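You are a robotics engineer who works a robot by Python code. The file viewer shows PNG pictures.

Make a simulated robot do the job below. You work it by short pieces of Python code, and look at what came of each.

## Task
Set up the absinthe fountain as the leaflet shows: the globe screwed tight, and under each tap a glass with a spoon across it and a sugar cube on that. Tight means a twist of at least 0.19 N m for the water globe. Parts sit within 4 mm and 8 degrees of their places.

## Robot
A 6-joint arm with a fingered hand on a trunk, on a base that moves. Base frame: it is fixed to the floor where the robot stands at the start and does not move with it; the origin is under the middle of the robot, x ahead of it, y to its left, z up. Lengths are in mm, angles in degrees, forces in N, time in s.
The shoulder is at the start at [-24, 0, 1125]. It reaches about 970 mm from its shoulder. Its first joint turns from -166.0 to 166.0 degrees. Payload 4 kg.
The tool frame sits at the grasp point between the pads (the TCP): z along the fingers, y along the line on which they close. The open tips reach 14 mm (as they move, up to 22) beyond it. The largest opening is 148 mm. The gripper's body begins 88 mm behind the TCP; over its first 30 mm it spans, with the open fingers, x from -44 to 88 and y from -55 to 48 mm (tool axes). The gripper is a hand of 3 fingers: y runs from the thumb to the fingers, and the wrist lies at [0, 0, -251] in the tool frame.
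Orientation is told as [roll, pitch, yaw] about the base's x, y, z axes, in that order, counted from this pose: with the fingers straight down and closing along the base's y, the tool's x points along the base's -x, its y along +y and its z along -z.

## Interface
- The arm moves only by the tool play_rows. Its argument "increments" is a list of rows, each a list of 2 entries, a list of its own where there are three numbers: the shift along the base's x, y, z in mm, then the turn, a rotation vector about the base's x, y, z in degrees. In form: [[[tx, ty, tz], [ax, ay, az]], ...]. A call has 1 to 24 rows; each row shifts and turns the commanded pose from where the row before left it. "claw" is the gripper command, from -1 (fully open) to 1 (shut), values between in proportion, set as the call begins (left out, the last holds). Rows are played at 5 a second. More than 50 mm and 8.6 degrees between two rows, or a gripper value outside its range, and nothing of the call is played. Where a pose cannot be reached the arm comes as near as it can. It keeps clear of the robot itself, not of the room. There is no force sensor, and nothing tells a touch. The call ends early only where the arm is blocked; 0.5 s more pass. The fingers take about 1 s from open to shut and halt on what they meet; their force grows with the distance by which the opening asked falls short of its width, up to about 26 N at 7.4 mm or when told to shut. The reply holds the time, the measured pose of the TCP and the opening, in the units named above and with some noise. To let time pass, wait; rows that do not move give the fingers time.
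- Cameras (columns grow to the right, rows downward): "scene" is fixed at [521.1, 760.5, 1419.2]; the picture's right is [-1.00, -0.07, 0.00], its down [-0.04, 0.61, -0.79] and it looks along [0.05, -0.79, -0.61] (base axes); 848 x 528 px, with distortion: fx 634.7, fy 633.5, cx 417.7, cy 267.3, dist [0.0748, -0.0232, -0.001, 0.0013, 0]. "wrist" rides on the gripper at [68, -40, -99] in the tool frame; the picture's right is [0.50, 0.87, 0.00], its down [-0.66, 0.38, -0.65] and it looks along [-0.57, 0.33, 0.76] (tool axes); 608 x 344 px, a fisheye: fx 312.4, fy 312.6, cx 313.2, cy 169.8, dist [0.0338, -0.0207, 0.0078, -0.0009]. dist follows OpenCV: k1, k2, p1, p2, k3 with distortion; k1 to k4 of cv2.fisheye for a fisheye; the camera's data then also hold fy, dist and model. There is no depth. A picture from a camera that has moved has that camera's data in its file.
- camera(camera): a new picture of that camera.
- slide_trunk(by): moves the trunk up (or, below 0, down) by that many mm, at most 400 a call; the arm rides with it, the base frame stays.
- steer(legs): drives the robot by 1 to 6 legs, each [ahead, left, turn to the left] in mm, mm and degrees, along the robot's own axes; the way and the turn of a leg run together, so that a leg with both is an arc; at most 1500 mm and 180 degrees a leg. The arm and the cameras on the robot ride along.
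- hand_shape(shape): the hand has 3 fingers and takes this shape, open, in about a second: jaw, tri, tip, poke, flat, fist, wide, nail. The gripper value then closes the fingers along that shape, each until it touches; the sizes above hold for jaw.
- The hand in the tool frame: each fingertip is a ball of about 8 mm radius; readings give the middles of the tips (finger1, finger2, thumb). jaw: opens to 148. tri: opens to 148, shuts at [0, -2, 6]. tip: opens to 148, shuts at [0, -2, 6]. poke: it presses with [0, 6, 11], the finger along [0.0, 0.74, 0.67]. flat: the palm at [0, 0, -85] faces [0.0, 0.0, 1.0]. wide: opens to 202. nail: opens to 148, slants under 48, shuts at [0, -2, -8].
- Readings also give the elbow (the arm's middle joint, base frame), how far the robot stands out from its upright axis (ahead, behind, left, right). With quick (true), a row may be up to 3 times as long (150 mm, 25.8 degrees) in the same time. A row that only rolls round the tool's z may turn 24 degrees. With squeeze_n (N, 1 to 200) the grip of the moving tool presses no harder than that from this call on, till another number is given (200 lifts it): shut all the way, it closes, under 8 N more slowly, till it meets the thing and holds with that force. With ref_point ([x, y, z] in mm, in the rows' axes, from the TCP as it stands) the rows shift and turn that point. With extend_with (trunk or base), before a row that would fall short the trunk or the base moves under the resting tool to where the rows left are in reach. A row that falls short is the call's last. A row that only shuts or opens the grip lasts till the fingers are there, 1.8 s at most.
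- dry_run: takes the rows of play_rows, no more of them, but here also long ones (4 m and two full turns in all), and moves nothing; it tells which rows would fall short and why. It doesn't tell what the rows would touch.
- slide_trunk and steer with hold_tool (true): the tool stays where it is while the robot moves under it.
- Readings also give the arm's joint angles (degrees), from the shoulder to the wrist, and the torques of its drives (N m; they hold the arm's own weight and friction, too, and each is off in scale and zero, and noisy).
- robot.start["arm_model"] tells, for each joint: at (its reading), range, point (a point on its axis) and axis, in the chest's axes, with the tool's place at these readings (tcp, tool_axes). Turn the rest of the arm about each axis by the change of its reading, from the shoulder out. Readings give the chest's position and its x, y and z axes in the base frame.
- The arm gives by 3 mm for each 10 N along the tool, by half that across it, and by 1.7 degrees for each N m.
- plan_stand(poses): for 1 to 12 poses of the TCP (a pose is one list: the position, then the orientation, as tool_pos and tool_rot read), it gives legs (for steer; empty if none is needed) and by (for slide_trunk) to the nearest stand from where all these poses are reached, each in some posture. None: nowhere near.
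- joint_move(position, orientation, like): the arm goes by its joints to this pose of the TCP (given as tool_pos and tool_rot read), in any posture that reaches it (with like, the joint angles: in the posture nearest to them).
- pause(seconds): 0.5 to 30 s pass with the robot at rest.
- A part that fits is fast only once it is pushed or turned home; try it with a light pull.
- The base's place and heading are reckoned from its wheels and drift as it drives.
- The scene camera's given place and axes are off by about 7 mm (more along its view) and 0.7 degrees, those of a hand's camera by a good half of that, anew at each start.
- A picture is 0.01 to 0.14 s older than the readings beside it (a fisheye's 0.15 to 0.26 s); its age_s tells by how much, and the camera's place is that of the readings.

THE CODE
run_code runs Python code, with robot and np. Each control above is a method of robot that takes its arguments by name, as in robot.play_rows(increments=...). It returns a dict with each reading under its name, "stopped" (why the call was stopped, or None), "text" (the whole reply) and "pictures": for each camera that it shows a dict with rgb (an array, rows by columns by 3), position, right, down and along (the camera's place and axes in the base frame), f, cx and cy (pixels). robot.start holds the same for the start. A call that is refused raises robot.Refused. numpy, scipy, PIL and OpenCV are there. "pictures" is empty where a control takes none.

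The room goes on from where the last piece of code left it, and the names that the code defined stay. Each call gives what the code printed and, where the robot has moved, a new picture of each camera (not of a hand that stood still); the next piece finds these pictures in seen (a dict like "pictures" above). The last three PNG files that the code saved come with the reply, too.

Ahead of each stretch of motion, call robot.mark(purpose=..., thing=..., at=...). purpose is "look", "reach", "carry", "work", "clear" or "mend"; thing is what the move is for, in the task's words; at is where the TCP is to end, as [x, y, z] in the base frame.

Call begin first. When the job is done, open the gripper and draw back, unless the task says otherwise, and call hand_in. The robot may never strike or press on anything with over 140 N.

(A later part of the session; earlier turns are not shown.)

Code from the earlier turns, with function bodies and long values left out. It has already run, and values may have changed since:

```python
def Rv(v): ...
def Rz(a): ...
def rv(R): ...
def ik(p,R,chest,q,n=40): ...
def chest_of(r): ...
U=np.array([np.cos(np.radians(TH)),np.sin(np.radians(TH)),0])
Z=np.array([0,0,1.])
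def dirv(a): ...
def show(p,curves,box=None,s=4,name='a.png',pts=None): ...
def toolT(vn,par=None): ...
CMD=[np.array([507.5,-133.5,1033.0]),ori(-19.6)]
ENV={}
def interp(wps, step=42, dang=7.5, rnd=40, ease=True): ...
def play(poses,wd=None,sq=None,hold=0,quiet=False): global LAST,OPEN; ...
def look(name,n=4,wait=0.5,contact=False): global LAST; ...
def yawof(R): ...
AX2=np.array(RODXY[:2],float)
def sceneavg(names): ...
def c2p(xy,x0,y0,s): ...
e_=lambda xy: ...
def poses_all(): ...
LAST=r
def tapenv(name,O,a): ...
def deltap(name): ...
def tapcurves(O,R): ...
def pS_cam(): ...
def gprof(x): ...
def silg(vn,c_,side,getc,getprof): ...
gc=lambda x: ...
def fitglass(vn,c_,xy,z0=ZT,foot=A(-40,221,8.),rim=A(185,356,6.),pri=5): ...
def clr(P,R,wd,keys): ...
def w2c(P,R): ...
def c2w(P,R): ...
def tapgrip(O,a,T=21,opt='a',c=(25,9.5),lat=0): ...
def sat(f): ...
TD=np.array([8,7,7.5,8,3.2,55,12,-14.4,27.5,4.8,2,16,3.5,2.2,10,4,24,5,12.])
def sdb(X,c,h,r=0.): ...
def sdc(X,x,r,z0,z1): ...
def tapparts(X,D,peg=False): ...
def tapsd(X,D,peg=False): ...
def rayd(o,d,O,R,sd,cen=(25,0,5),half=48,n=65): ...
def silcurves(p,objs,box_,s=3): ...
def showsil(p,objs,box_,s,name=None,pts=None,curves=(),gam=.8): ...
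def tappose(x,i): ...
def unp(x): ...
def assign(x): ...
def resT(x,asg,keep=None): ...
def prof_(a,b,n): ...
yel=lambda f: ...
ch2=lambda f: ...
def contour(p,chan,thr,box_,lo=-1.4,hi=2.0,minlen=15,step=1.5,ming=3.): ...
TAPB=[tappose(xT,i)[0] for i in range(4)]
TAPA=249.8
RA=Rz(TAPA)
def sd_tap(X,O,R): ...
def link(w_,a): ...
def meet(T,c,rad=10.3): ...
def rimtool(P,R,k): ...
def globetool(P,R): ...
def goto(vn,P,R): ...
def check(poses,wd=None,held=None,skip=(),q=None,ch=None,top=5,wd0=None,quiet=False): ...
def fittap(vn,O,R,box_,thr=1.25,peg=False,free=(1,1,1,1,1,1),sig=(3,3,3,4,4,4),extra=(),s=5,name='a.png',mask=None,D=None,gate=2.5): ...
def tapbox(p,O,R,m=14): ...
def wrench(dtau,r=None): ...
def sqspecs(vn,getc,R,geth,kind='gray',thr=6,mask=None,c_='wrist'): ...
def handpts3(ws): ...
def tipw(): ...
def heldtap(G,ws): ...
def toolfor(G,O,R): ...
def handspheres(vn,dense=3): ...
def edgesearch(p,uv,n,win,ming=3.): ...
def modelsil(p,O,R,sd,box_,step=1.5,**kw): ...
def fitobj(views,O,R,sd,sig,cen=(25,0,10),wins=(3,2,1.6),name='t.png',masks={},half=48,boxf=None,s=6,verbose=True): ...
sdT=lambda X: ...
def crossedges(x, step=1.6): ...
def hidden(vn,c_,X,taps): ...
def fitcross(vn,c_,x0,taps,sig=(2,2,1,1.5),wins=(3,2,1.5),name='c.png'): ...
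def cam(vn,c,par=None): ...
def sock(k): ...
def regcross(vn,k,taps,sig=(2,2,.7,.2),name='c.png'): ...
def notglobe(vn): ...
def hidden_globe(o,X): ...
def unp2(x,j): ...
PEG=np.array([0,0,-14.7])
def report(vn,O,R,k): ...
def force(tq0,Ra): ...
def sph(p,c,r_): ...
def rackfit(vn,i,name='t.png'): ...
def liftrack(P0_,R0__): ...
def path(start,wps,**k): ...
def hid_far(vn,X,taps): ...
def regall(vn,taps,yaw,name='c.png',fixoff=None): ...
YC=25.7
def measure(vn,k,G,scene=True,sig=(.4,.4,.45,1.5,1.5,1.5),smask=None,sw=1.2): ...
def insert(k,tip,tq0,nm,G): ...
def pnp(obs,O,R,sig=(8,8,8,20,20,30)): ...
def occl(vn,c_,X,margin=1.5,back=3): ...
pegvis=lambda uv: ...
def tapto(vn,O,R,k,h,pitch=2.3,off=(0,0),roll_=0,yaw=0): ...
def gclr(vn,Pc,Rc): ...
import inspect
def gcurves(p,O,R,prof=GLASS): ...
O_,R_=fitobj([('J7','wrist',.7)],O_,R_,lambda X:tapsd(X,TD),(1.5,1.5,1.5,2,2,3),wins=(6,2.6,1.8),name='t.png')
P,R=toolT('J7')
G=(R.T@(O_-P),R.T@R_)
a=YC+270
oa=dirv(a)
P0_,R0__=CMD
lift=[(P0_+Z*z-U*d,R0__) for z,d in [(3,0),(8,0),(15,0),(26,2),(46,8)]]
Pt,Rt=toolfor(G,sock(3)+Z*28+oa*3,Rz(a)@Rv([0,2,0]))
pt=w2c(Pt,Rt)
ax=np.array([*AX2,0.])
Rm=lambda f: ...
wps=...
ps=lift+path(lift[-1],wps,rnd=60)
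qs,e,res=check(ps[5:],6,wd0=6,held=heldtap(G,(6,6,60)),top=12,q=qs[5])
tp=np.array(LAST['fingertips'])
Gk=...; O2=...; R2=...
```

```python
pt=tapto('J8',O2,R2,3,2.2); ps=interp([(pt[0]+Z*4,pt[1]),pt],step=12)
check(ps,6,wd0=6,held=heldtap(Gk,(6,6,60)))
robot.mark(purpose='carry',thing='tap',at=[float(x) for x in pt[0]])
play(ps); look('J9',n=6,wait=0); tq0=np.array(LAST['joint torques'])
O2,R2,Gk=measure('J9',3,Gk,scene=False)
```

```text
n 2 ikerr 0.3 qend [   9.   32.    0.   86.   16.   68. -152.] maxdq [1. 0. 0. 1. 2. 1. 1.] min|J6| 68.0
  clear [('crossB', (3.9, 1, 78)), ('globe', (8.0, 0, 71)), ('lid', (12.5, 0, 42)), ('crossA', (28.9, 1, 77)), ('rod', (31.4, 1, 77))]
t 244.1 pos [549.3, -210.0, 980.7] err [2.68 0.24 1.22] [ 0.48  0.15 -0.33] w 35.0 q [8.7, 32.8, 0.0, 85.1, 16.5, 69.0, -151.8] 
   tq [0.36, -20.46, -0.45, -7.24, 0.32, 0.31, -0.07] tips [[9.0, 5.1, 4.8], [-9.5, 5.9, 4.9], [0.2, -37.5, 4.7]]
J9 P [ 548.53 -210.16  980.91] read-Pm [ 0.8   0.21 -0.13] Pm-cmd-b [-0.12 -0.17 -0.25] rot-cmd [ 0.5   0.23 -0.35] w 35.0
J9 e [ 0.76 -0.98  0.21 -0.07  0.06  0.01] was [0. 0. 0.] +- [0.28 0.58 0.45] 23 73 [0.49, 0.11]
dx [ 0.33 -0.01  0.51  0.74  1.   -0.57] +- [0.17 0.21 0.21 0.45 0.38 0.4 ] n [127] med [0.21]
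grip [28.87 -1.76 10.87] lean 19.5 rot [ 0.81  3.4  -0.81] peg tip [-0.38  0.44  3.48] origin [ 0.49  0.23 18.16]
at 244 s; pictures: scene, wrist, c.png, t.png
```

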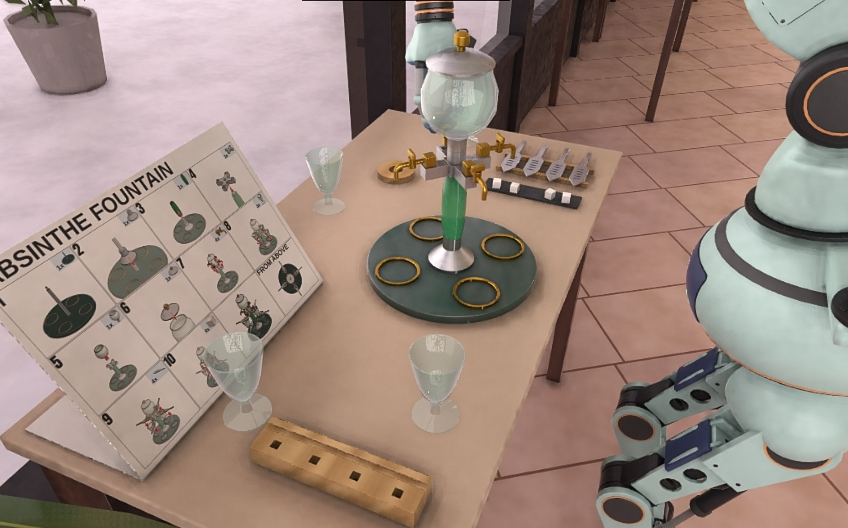

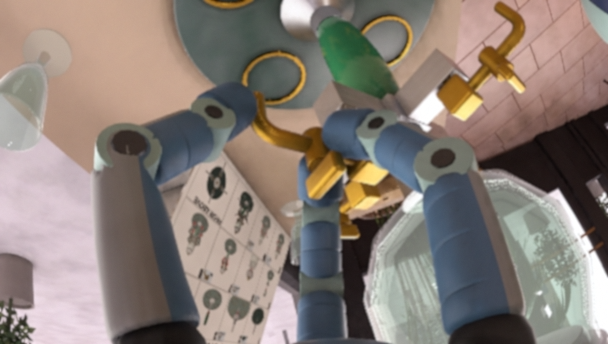

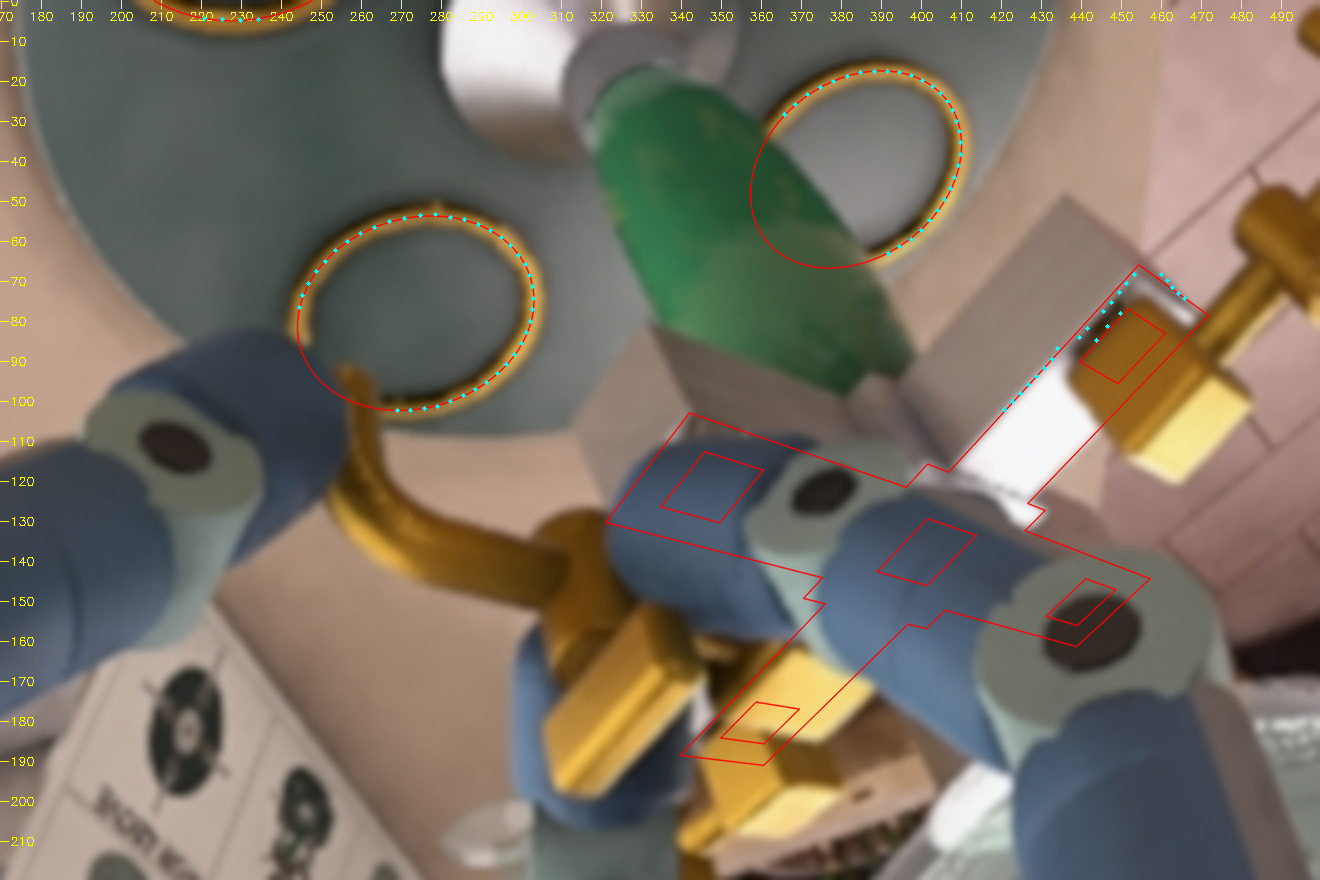

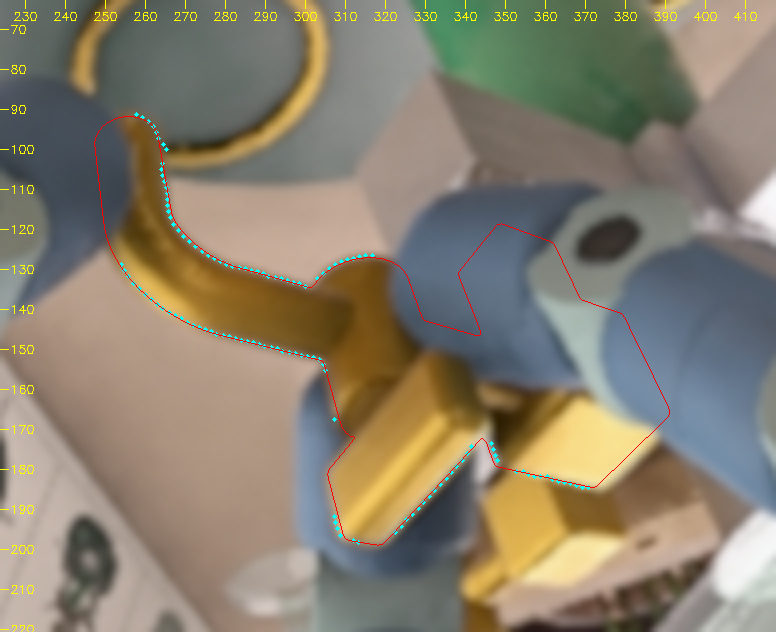

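```python
tip=(O2+R2@PEG-sock(3))@Rz(YC+270); tip[2]-=.3; print(tip)
robot.mark(purpose='carry',thing='tap',at=[float(x) for x in CMD[0]-Z*15])
ok=insert(3,tip,tq0,'J10',Gk); print(ok)
```

```text
[-0.38  0.44  3.18]
t 245.0 pos [549.2, -209.8, 975.5] err [2.77 0.87 2.7 ] [ 0.52  0.06 -0.43] w 34.9 q [8.7, 33.3, 0.0, 85.2, 16.6, 68.4, -152.0] 
   tq [0.48, -19.07, -0.34, -6.87, 0.22, 0.39, -0.14] tips [[9.0, 5.1, 4.8], [-9.5, 5.9, 4.9], [0.4, -36.8, 5.1]]
force [ 0.12 -0.21 -1.86]
t 245.9 pos [547.9, -210.4, 967.7] err [1.47 0.27 3.4 ] [ 0.71  0.37 -0.41] w 27.4 q [8.8, 34.1, 0.0, 85.4, 16.8, 67.7, -152.3] 
   tq [0.5, -18.08, -0.17, -6.61, -0.05, 0.09, -0.15] tips [[7.7, -2.2, 2.0], [-6.5, -1.4, 3.0], [0.6, -23.2, 2.1]]
force [ 0.72 -0.1  -3.99]
t 246.8 pos [548.1, -210.9, 964.2] err [ 1.67 -0.23  4.4 ] [ 0.71  0.37 -0.51] w 27.6 q [8.8, 34.5, 0.0, 85.3, 16.9, 67.4, -152.5] 
   tq [0.0, -16.57, -0.4, -5.95, -0.19, 0.06, -0.23] tips [[6.8, -2.7, 1.6], [-6.5, -2.0, 2.7], [0.6, -23.2, 2.1]]
force [ 0.18  0.19 -6.59]
J10c P [ 548.05 -211.32  963.46] read-Pm [0.05 0.42 0.74] Pm-cmd-b [-0.38 -0.85  2.06] rot-cmd [ 0.76  0.37 -0.53] w 27.6
J10c e [-0.12 -1.52  0.65 -0.02 -0.13  0.  ] was [0. 0. 0.] +- [0.19 0.38 0.22] 35 77 [0.22, 0.11]
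dx [-0.31 -0.14  0.1  -0.33 -0.11 -1.07] +- [0.28 0.25 0.24 0.88 0.41 0.63] n [31] med [0.29]
grip [29.21 -1.53 10.75] lean 19.8 rot [ 0.63  3.56 -2.05] peg tip [  0.19  -1.15 -13.3 ] origin [ 1.1  -1.33  1.37]
True
at 247 s; pictures: scene, wrist, c.png, t.png
```

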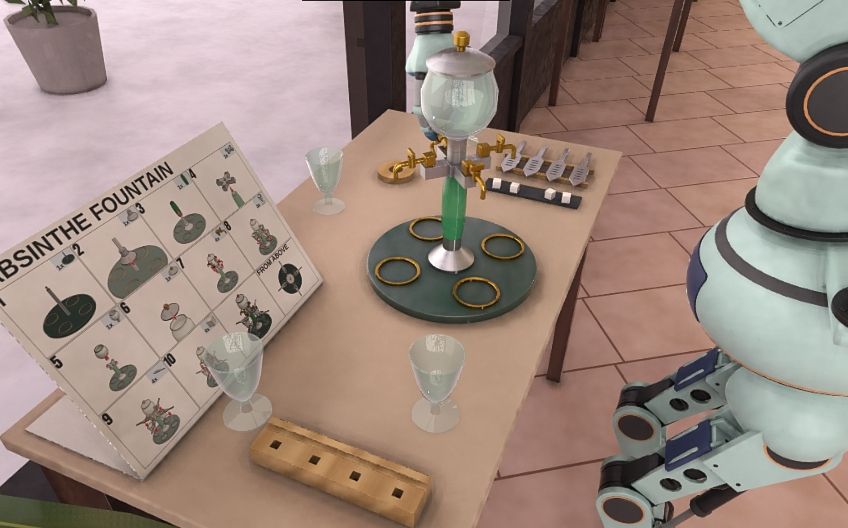

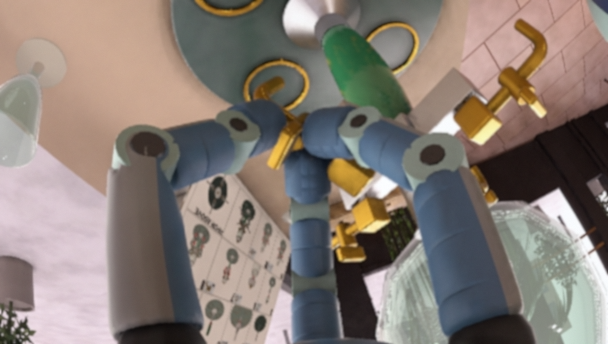

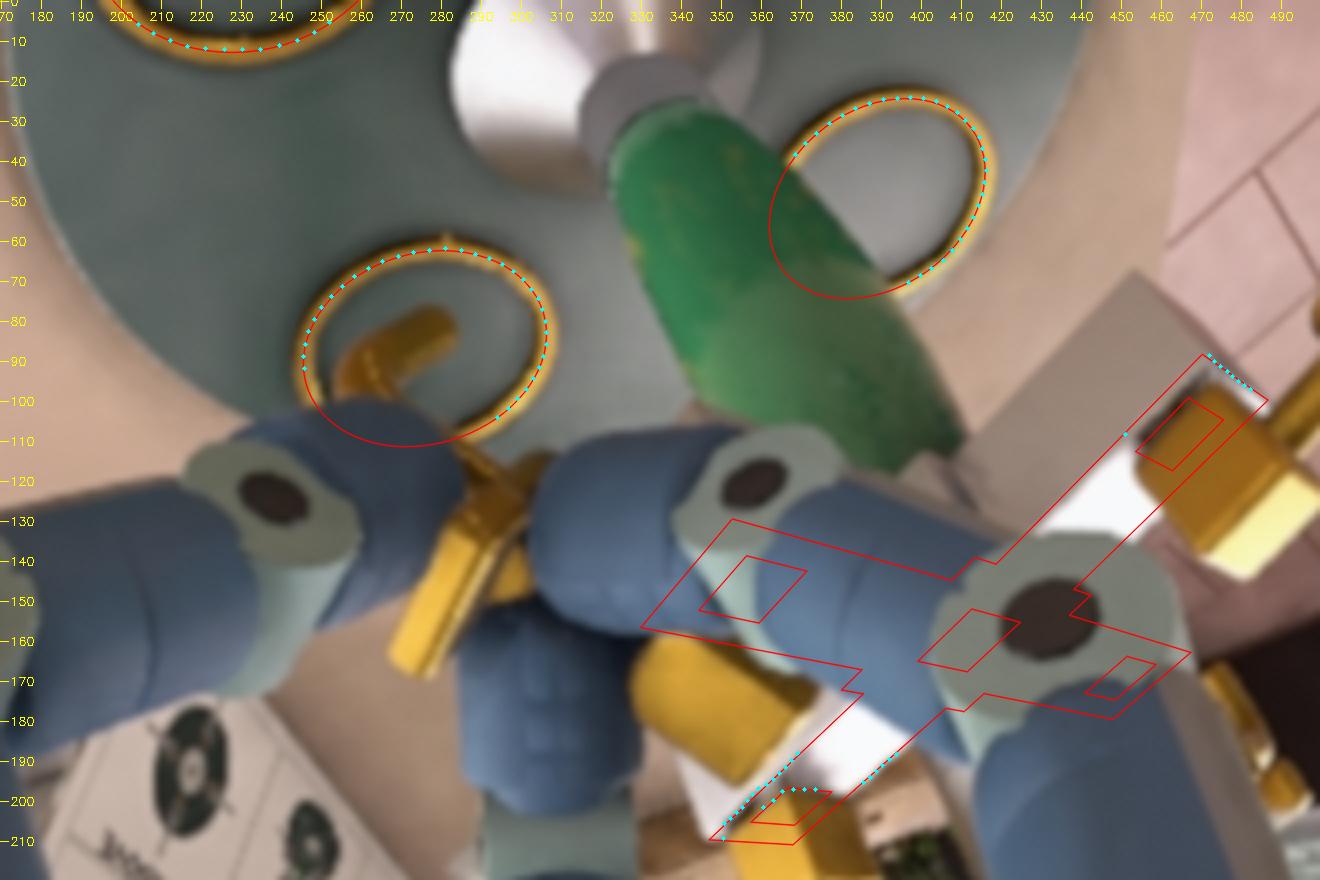

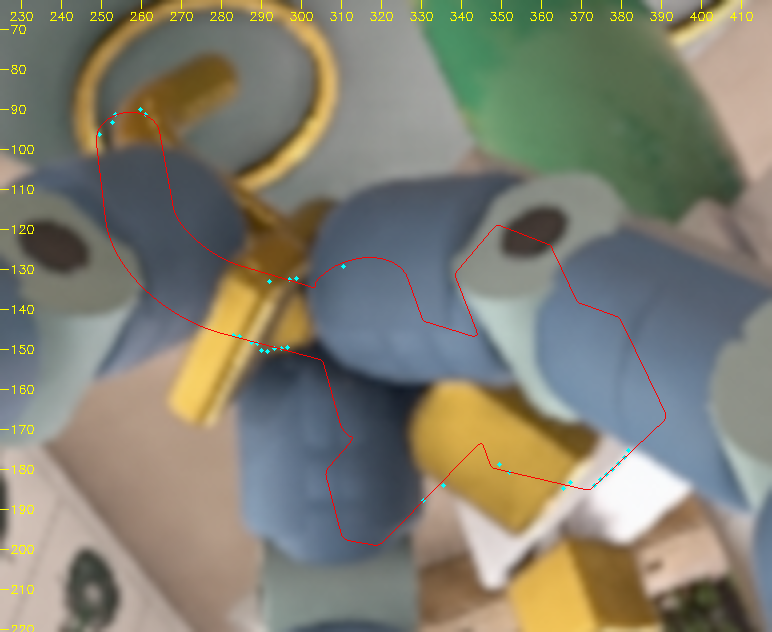

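```python
p=cam('J10c','wrist'); show(p,[],(230,60,410,240),7,'a.png'); p=cam('J10c','scene'); show(p,[],(400,110,480,190),14,'b.png');
```

```text
at 247 s; pictures: a.png, b.png
```

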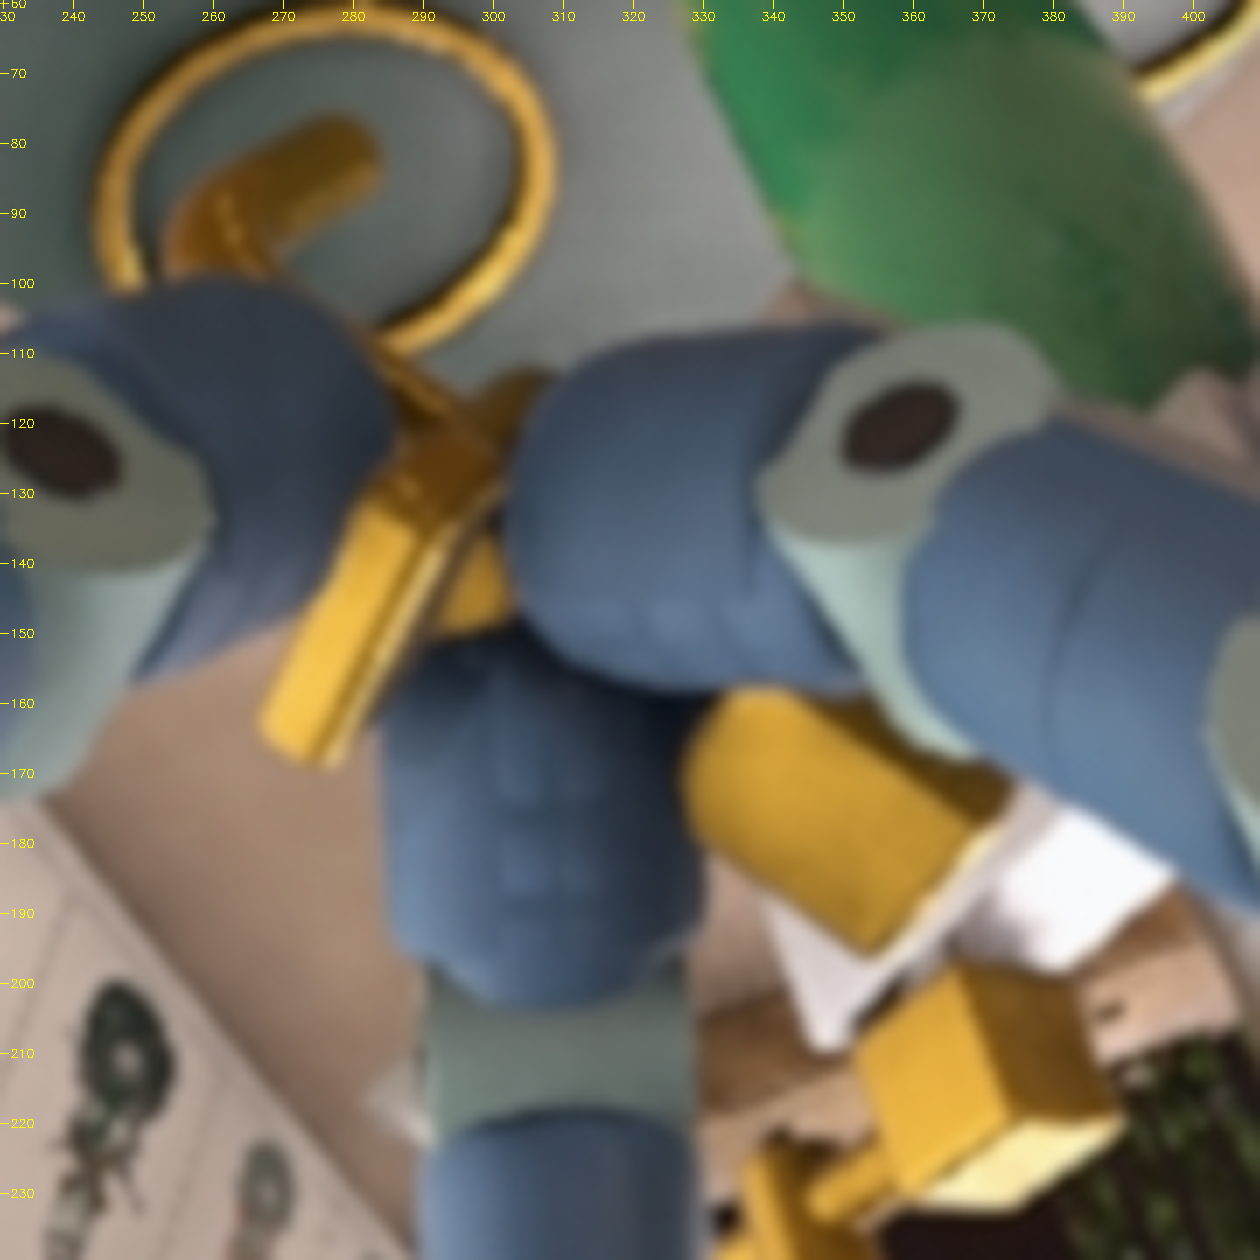

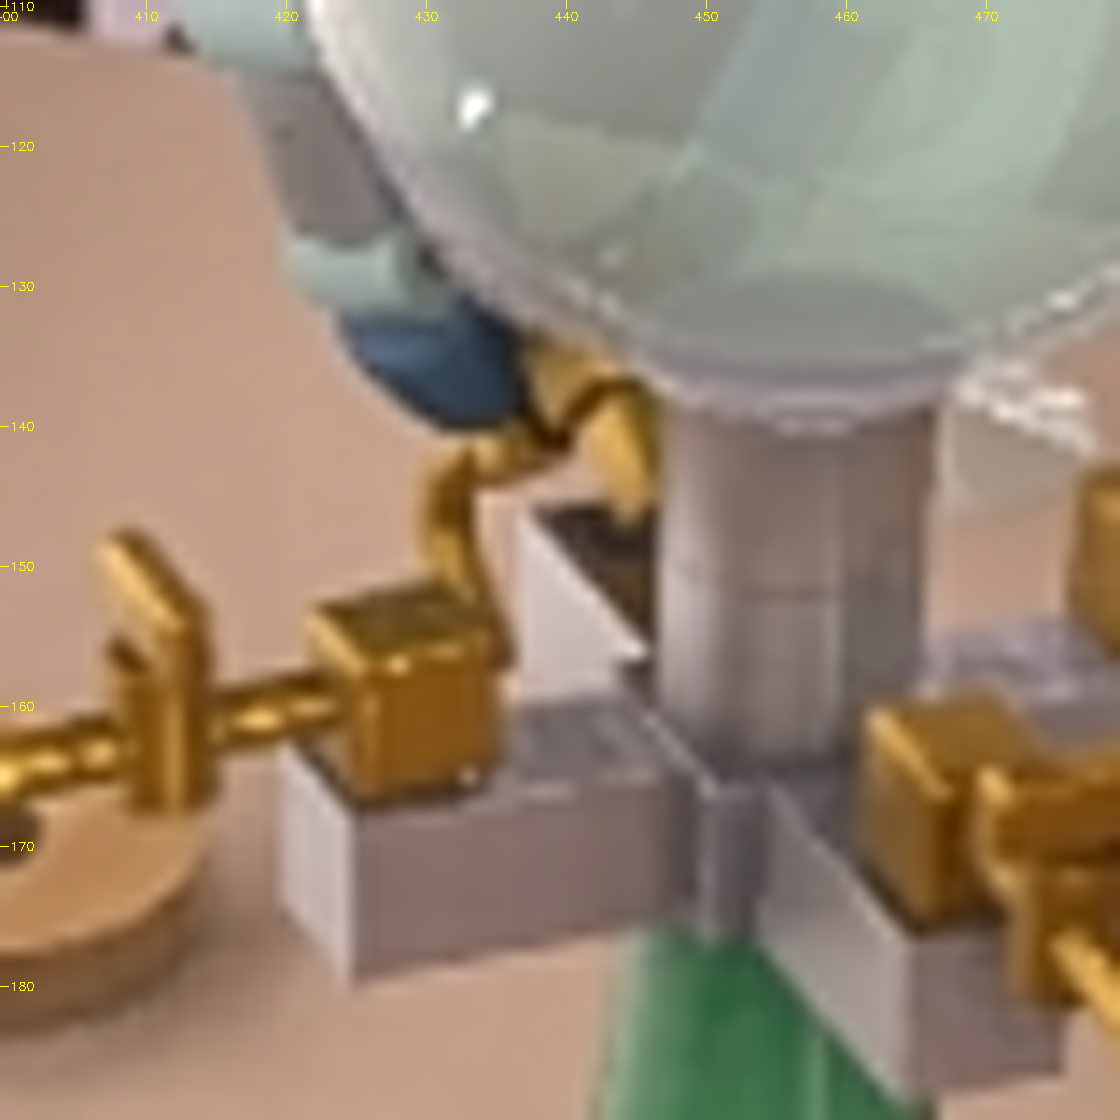

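```python
pw=cam('J10c','wrist'); psn=cam('J10c','scene'); Ra=Rz(YC+270)
O3,R3=pnp([(pw,(55,0,-12),(278,82.5),1),(pw,(28,10.8,27),(272.5,165),.7),(pw,(28,-10.8,27),(286,133),.7),(pw,(-8,7.7,17),(353,196),.7),(pw,(-8,-7.7,17),(372,176),.5),(pw,(8,-7.7,17),(337,157),.3),(psn,(55,0,-12),(435,156),.5),(psn,(0,0,-14),(446,146),.5)],sock(3)+Z*15+oa*8,Ra@Rv([0,35,0]),sig=(10,10,10,20,30,20))
print(rv(Ra.T@R3),(O3-sock(3))@Ra,(O3+R3@PEG-sock(3))@Ra)
kw=dict(cen=np.array([24,0,10.]),half=48)
showsil(pw,[(O3,R3,sdT,kw)],(230,60,410,240),7,'a.png'); showsil(psn,[(O3,R3,sdT,kw)],(400,110,480,190),14,'b.png');
```

```text
[ 3.7  -1.56 -6.57 -8.    9.96  7.46] [-0.  -0.4 -0.   1.3  0.6 -0.5  0.1  0.4 -1.1 -0.1  0.1 -1.1 -0.4  0.5  1.2 -0. ]
[-5.52 44.85  9.76] [ 9.02 -5.85 11.87] [-1.16 -8.05  1.5 ]
at 247 s; pictures: a.png, b.png
```

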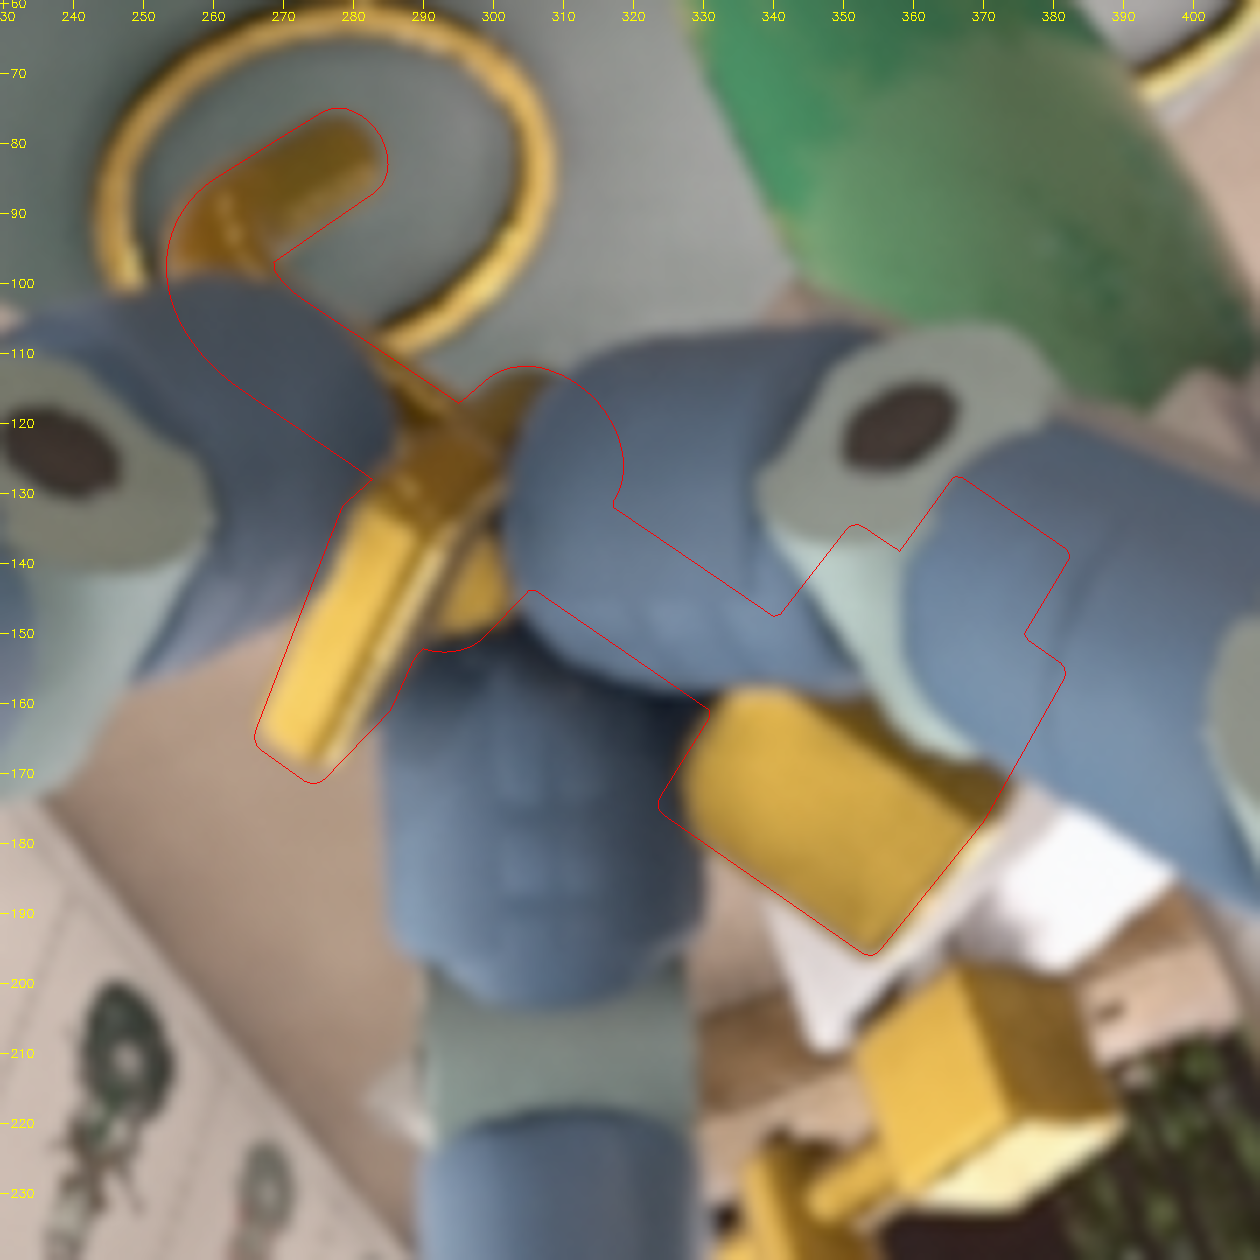

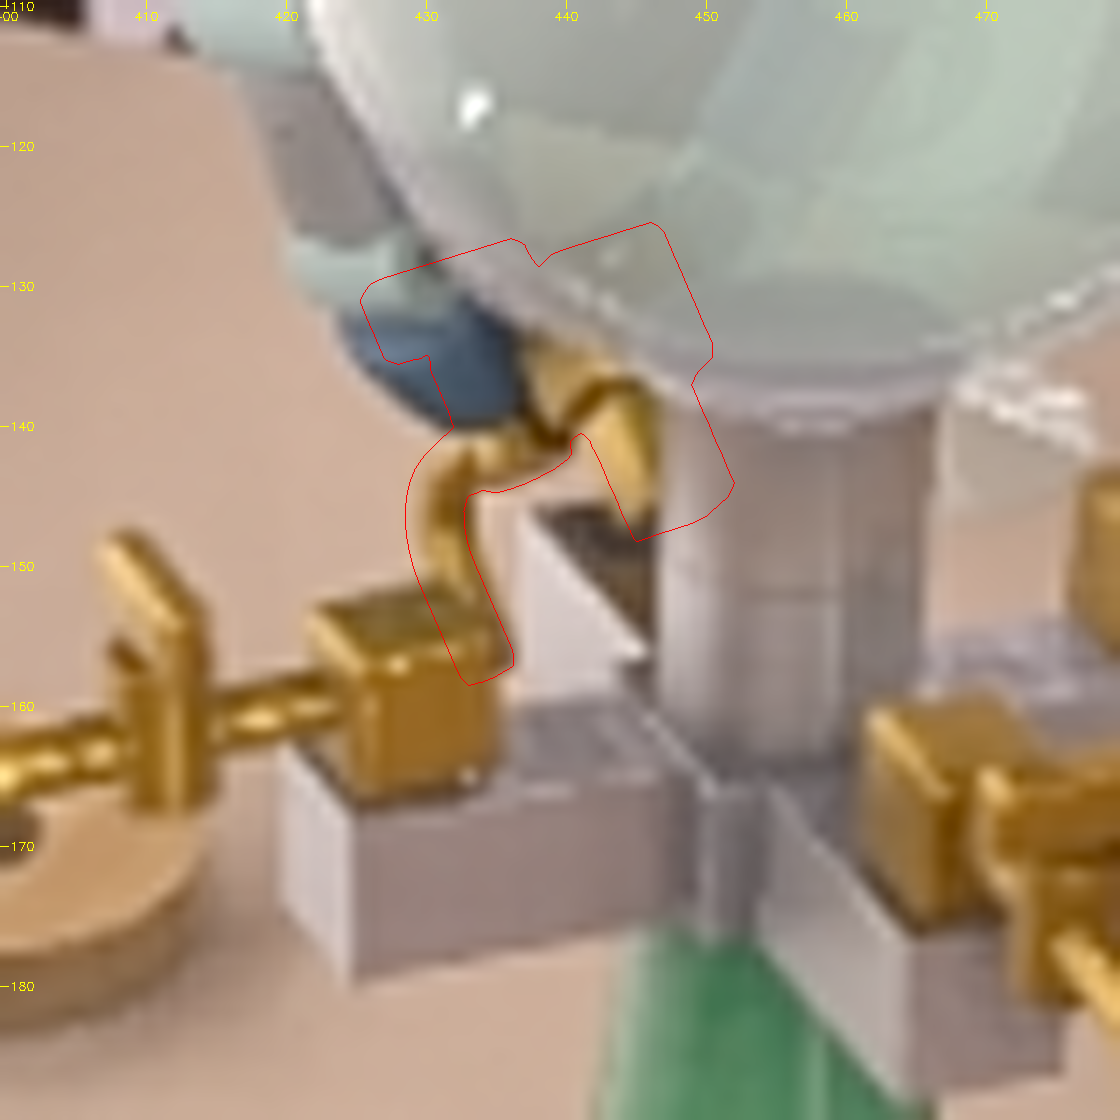

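```python
m=lambda uv,X:(uv[:,0]<446)&(uv[:,1]>140)&(uv[:,1]<152)
O4,R4=fitobj([('J10c','wrist',.7),('J10c','scene',.8)],O3,R3,sdT,(2,2,2,4,4,4),cen=(24,0,10),wins=(3.5,2.6,2,1.7),masks={('J10c','scene'):m})
print(rv(Ra.T@R4),(O4-sock(3))@Ra,(O4+R4@PEG-sock(3))@Ra)
P,R=toolT('J10c'); tips=np.array(LAST['fingertips'])@R.T+P
print('tips in tap frame',((tips-O4)@R4).round(1),'\nin socket frame',((tips-sock(3))@Ra).round(1))
print(tapparts((tips-O4)@R4,TD,True).round(1))
cs=np.array([[a,b,-14.76] for a in(-4.96,4.96) for b in(-4.96,4.96)]); print('peg corners',((cs@R4.T+O4-sock(3))@Ra).round(1))
print('tool axes in tap frame',(R4.T@R).round(2))
print(ENV['crossA'],ENV['crossB'])
```

```text
dx [-0.2  -1.71  1.2   6.67  0.16 -1.37] +- [0.07 0.23 0.25 0.56 0.27 0.34] n [100, 27] med [0.31, 0.22]
[ 0.24 45.39  5.83] [ 9.83 -5.65 12.98] [-0.62 -6.15  2.65]
tips in tap frame [[16.8 -7.6 17.6]
 [17.4  5.7 17.5]
 [35.7 -3.3 26.7]] 
in socket frame [[ 34.7 -11.1  13.1]
 [ 33.9   2.3  13.1]
 [ 54.   -4.7   6.2]]
[[ 8.5  9.1 29.1]
 [ 7.6  6.4 14. ]
 [ 7.7  6.2  7.8]
 [ 9.9  8.4  5.1]
 [ 9.1  8.6  5. ]
 [20.  20.2 39.6]]
peg corners [[ -3.7 -11.6   5.9]
 [ -4.6  -1.7   6.3]
 [  3.2 -10.6  -1.1]
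 [  2.3  -0.8  -0.7]]
tool axes in tap frame [[-0.06 -0.89  0.44]
 [-0.99  0.09  0.06]
 [-0.09 -0.44 -0.89]]
(<function sd_box at 0x7f897f3fc220>, array([ 517.59, -139.47,  938.3 ]), array([[ 0.91, -0.42,  0.  ],
       [ 0.42,  0.91,  0.  ],
       [ 0.  ,  0.  ,  1.  ]]), array([56.3, 10. ,  9.7])) (<function sd_box at 0x7f897f3fc220>, array([ 517.59, -139.47,  938.3 ]), array([[-0.42, -0.91,  0.  ],
       [ 0.91, -0.42,  0.  ],
       [ 0.  ,  0.  ,  1.  ]]), array([56.3, 10. ,  9.7]))
at 247 s; pictures: t.png
```

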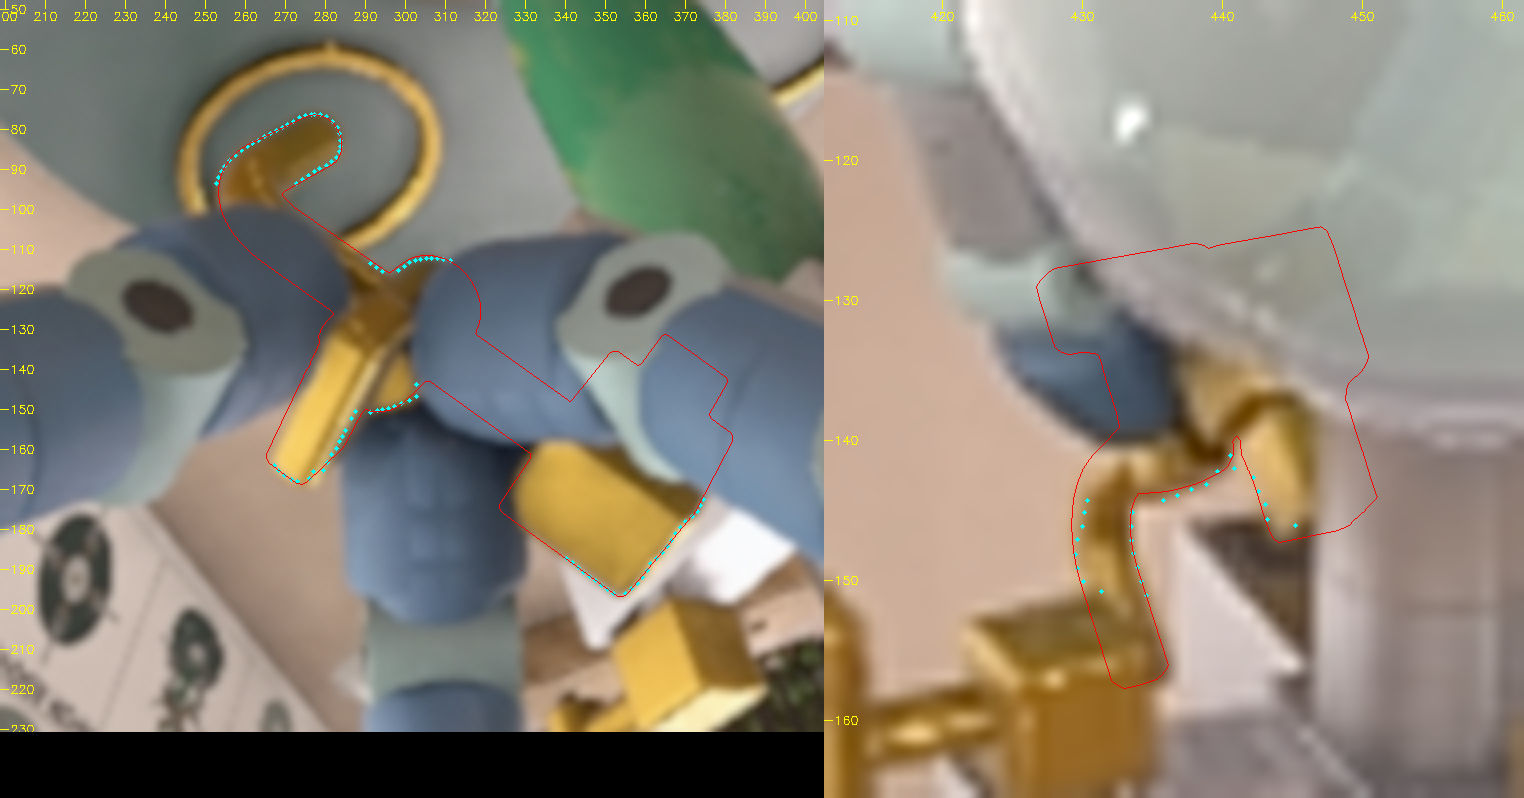

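```python
G4=(R.T@(O4-P),R.T@R4); P0_,R0__=CMD
ps=[(P0_+Z*z+oa*d,R0__) for z,d in [(1.5,0),(3.5,0),(6,0),(10,1),(16,5),(20,12)]]
check(ps,6,wd0=6,held=heldtap(G4,(6,6,30)))
robot.mark(purpose='mend',thing='tap',at=[float(x) for x in ps[-1][0]])
play(ps); look('K1',n=6); print(force(tq0,Ra))
```

```text
n 6 ikerr 0.1 qend [   9.   34.    0.   83.   16.   70. -152.] maxdq [0. 1. 0. 2. 0. 1. 0.] min|J6| 66.0
  clear [('crossB', (-1.3, 0, 78)), ('globe', (5.6, 0, 42)), ('lid', (20.1, 4, 42)), ('crossA', (30.4, 0, 77)), ('rod', (32.6, 0, 77))]
t 248.3 pos [553.7, -221.4, 981.1] err [2.07 0.08 1.3 ] [ 0.66  0.24 -0.32] w 27.4 q [9.5, 34.2, 0.0, 82.3, 16.2, 70.6, -152.1] 
   tq [0.57, -20.02, -0.5, -8.1, 0.25, 0.45, -0.13] tips [[7.1, -3.5, 1.8], [-6.5, -2.0, 2.7], [0.6, -23.2, 2.1]]
K1 P [ 553.77 -221.53  981.55] read-Pm [-0.03  0.33 -0.52] Pm-cmd-b [ 0.2  -0.35  0.22] rot-cmd [ 0.52  0.25 -0.38] w 27.4
[0.18 0.13 1.01]
at 249 s; pictures: scene, wrist
```

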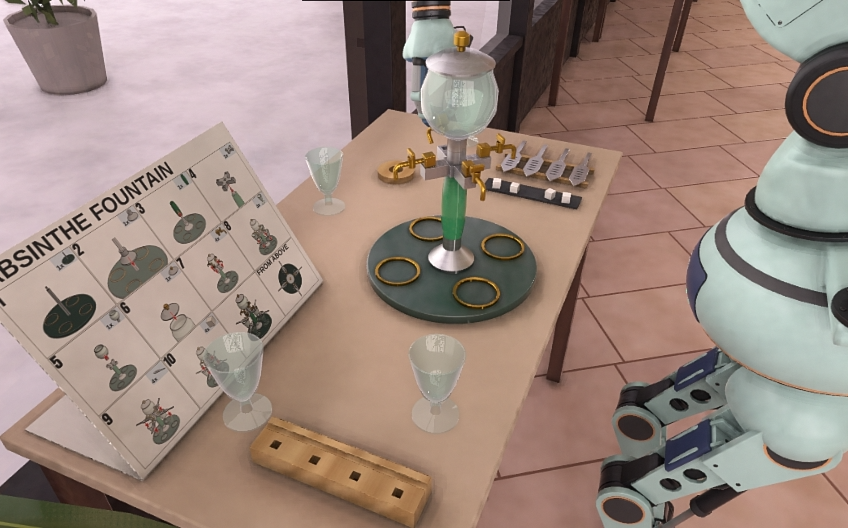

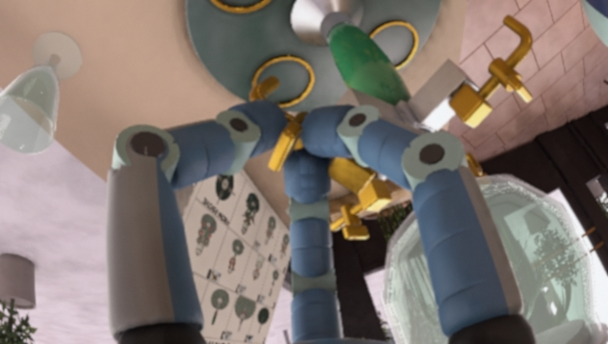

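```python
P,R=toolT('K1')
O5,R5=fitobj([('K1','wrist',.7)],P+R@G4[0],R@G4[1],sdT,(1,1,1,3,3,3),cen=(24,0,10),wins=(3.5,2.6,2,1.7))
G5=(R.T@(O5-P),R.T@R5); print('change',G5[0]-G4[0],rv(G4[1].T@G5[1]))
tips=np.array(LAST['fingertips'])@R.T+P; print('tips in tap frame',((tips-O5)@R5).round(1))
print(np.array(TAPB).round(1))
ch=chest_of(LAST)
for i,a_ in [(1,TAPA),(2,TAPA),(3,TAPA),(3,TAPA-90)]:
    Pt,Rt=toolfor(G5,TAPB[i],Rz(a_)); q,e=ik(Pt,Rt,ch,np.array([-40,55,0,70,7,30,-55+(TAPA-a_)],float))
    Pg,Rg=tapgrip(TAPB[i],a_,20,'a',(29,9.7),0); q2,e2=ik(Pg,Rg,ch,q)
    ks=['glassC','glassD','rack','ridge']
    print(i,a_,'put',q.round(0),round(e,1),clr(Pt,Rt,30,ks),clr(Pt,Rt,60,ks),'\n   regrip',q2.round(0),round(e2,1),clr(Pg,Rg,66,ks),clr(Pg,Rg,30,ks))
```

```text
dx [ 0.59  0.03  0.13 -1.08 -3.59  1.54] +- [0.07 0.23 0.3  0.62 0.3  0.37] n [93] med [0.21]
change [ 0.86 -0.62  1.73] [-1.08 -3.59  1.54]
tips in tap frame [[17.3 -8.  17.9]
 [17.5  5.7 17.9]
 [36.1 -4.  25.7]]
[[726.  275.3 769. ]
 [674.3 294.5 769. ]
 [622.6 313.8 769. ]
 [570.9 333.  769. ]]
1 249.8 put [-52.  93.   0.   2. -22.  97. -30.] 30.9 {'glassC': (82.4, 27), 'glassD': (68.0, 15), 'rack': (-3.0, 11), 'ridge': (8.3, 23)} {'glassC': (79.3, 27), 'glassD': (66.4, 16), 'rack': (-7.2, 11), 'ridge': (13.0, 23)} 
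   regrip [-41. 118.   0.   2.  17. 115. -17.] 551.4 {'glassC': (-1.0, 65), 'glassD': (42.4, 15), 'rack': (7.8, 11), 'ridge': (10.5, 23)} {'glassC': (-1.0, 65), 'glassD': (46.1, 15), 'rack': (4.7, 11), 'ridge': (3.1, 11)}
2 249.8 put [-55.  81.   0.  28. -22.  85. -22.] 0.1 {'glassC': (54.0, 27), 'glassD': (114.4, 15), 'rack': (-3.0, 11), 'ridge': (8.6, 23)} {'glassC': (50.4, 27), 'glassD': (112.1, 15), 'rack': (-7.2, 11), 'ridge': (13.2, 23)} 
   regrip [-42.  54.   0.  87.  26.  22. -71.] 0.0 {'glassC': (3.0, 65), 'glassD': (95.1, 15), 'rack': (7.8, 11), 'ridge': (10.7, 11)} {'glassC': (3.0, 65), 'glassD': (99.1, 15), 'rack': (4.7, 11), 'ridge': (3.2, 11)}
3 249.8 put [-59.  72.   0.  48. -22.  76. -14.] 0.0 {'glassC': (51.5, 27), 'glassD': (164.9, 15), 'rack': (-3.0, 11), 'ridge': (8.7, 23)} {'glassC': (48.2, 27), 'glassD': (162.1, 15), 'rack': (-4.3, 11), 'ridge': (13.4, 23)} 
   regrip [-46.  50.   0.  96.  32.  16. -73.] 0.0 {'glassC': (3.1, 54), 'glassD': (148.9, 15), 'rack': (7.8, 23), 'ridge': (10.9, 23)} {'glassC': (3.1, 54), 'glassD': (153.0, 15), 'rack': (4.7, 11), 'ridge': (3.3, 11)}
3 159.8 put [-49.  71.   0.  47.   9.  75.  53.] 0.0 {'glassC': (55.4, 15), 'glassD': (144.9, 42), 'rack': (-1.0, 11), 'ridge': (-1.3, 23)} {'glassC': (51.8, 15), 'glassD': (144.9, 42), 'rack': (0.8, 23), 'ridge': (-2.1, 23)} 
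   regrip [-63.  55.   0.  88. -49.  33. 105.] 0.0 {'glassC': (52.8, 15), 'glassD': (212.1, 19), 'rack': (8.3, 23), 'ridge': (5.3, 23)} {'glassC': (57.4, 15), 'glassD': (217.6, 15), 'rack': (4.7, 23), 'ridge': (1.8, 23)}
at 249 s; pictures: t.png
```

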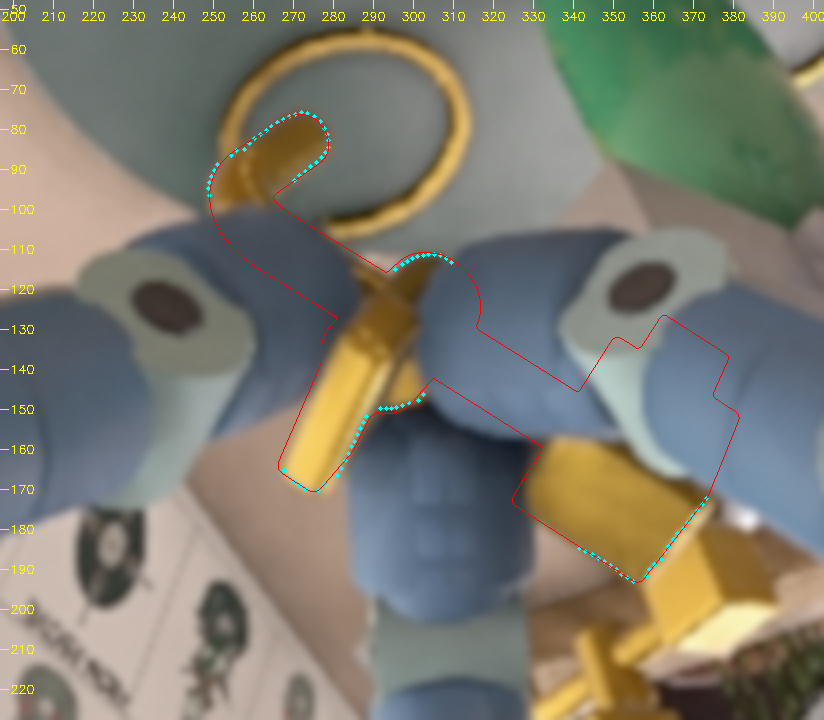

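```python
P0_,R0__=CMD
Pt,Rt=toolfor(G5,TAPB[3]+Z*36,RA); pt=w2c(Pt,Rt); print(pt[0])
Rm=lambda f:Rv(rv(pt[1]@R0__.T)*f)@R0__
wps=[(P0_+oa*35+Z*25,R0__),(ax+dirv(-35)*170+Z*1020,Rm(.05)),(ax+dirv(15)*180+Z*1015,Rm(.2)),(np.array([640,170,950.]),Rm(.7)),(pt[0]+Z*60,pt[1]),pt]
ps=interp(wps,rnd=60)
qs,e,res=check(ps,6,wd0=6,held=heldtap(G5,(6,6,30)),top=12); print(qs[::3].round(0))
```

```text
[564.76 318.55 822.34]
n 21 ikerr 0.3 qend [-59.  68.   0.  50. -21.  77. -15.] maxdq [ 5.  6.  0. 10.  4.  5. 11.] min|J6| 60.0
  clear [('rack', (24.0, 20, 76)), ('ridge', (27.9, 20, 78)), ('lid', (32.1, 8, 66)), ('globe', (32.4, 0, 16)), ('glassC', (33.3, 17, 80)), ('crossB', (35.2, 0, 79)), ('table', (52.1, 20, 80)), ('rod', (68.3, 0, 77)), ('crossA', (69.3, 0, 77)), ('t0', (70.2, 6, 7)), ('t2', (70.9, 0, 76)), ('col', (76.3, 0, 77))]
[[  10.   34.    0.   82.   16.   70. -152.]
 [   8.   43.    0.   59.   14.   82. -145.]
 [  -3.   43.    0.   57.   12.   78. -128.]
 [ -16.   38.    0.   69.    4.   66. -105.]
 [ -31.   38.    0.   76.   -8.   60.  -73.]
 [ -45.   45.    0.   71.  -18.   66.  -44.]
 [ -56.   57.    0.   59.  -21.   76.  -21.]
 [ -59.   68.    0.   50.  -21.   77.  -15.]]
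at 249 s; pictures: none, as the robot has not moved
```

```python
robot.mark(purpose='mend',thing='tap',at=[float(x) for x in pt[0]])
play(ps); look('K2',n=6)
P,R=toolT('K2')
O6,R6=fitobj([('K2','wrist',.7)],P+R@G5[0],R@G5[1],sdT,(1,1,1,3,3,3),cen=(24,0,10),wins=(3.5,2.6,2,1.7))
G6=(R.T@(O6-P),R.T@R6); print('change',G6[0]-G5[0],rv(G5[1].T@G6[1])); print(rv(RA.T@R6),(O6+R6@PEG-TAPB[3])@RA)
sq_=lambda c,h=5.4:np.array([c+RA@[a*h,b*h,-1] for a,b in[(1,1),(1,-1),(-1,-1),(-1,1),(1,1)]])
kw=dict(cen=np.array([24,0,10.]),half=48)
showsil(cam('K2','wrist'),[(O6,R6,sdT,kw)],(230,40,480,260),5,'a.png',curves=[sq_(c) for c in TAPB]); showsil(cam('K2','scene'),[(O6,R6,sdT,kw)],(340,420,440,520),12,'b.png',curves=[sq_(c) for c in TAPB]);
```

```text
t 253.4 pos [567.5, 318.9, 822.3] err [ 2.74  0.35 -0.04] [ 0.43 -0.15  0.09] w 27.3 q [-58.9, 68.1, 0.0, 50.3, -21.3, 77.0, -14.9] 
   tq [-2.78, -25.74, -0.54, -7.32, -0.12, 0.49, -0.09] tips [[7.1, -3.5, 1.8], [-6.5, -2.0, 2.7], [0.6, -23.2, 2.1]]
K2 P [567.32 318.79 822.61] read-Pm [0.14 0.09 0.67] Pm-cmd-b [ 0.8   0.06 -1.9 ] rot-cmd [ 0.44 -0.19  0.02] w 27.3
dx [-0.39  0.36  0.07 -0.49 -2.37 -0.06] +- [0.06 0.21 0.23 0.65 0.26 0.36] n [87] med [0.15]
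change [-0.2   0.34  0.88] [-0.49 -2.37 -0.06]
[-0.46 -1.89 -0.04] [ 0.13  0.69 19.18]
at 254 s; pictures: scene, wrist, t.png, a.png, b.png
```

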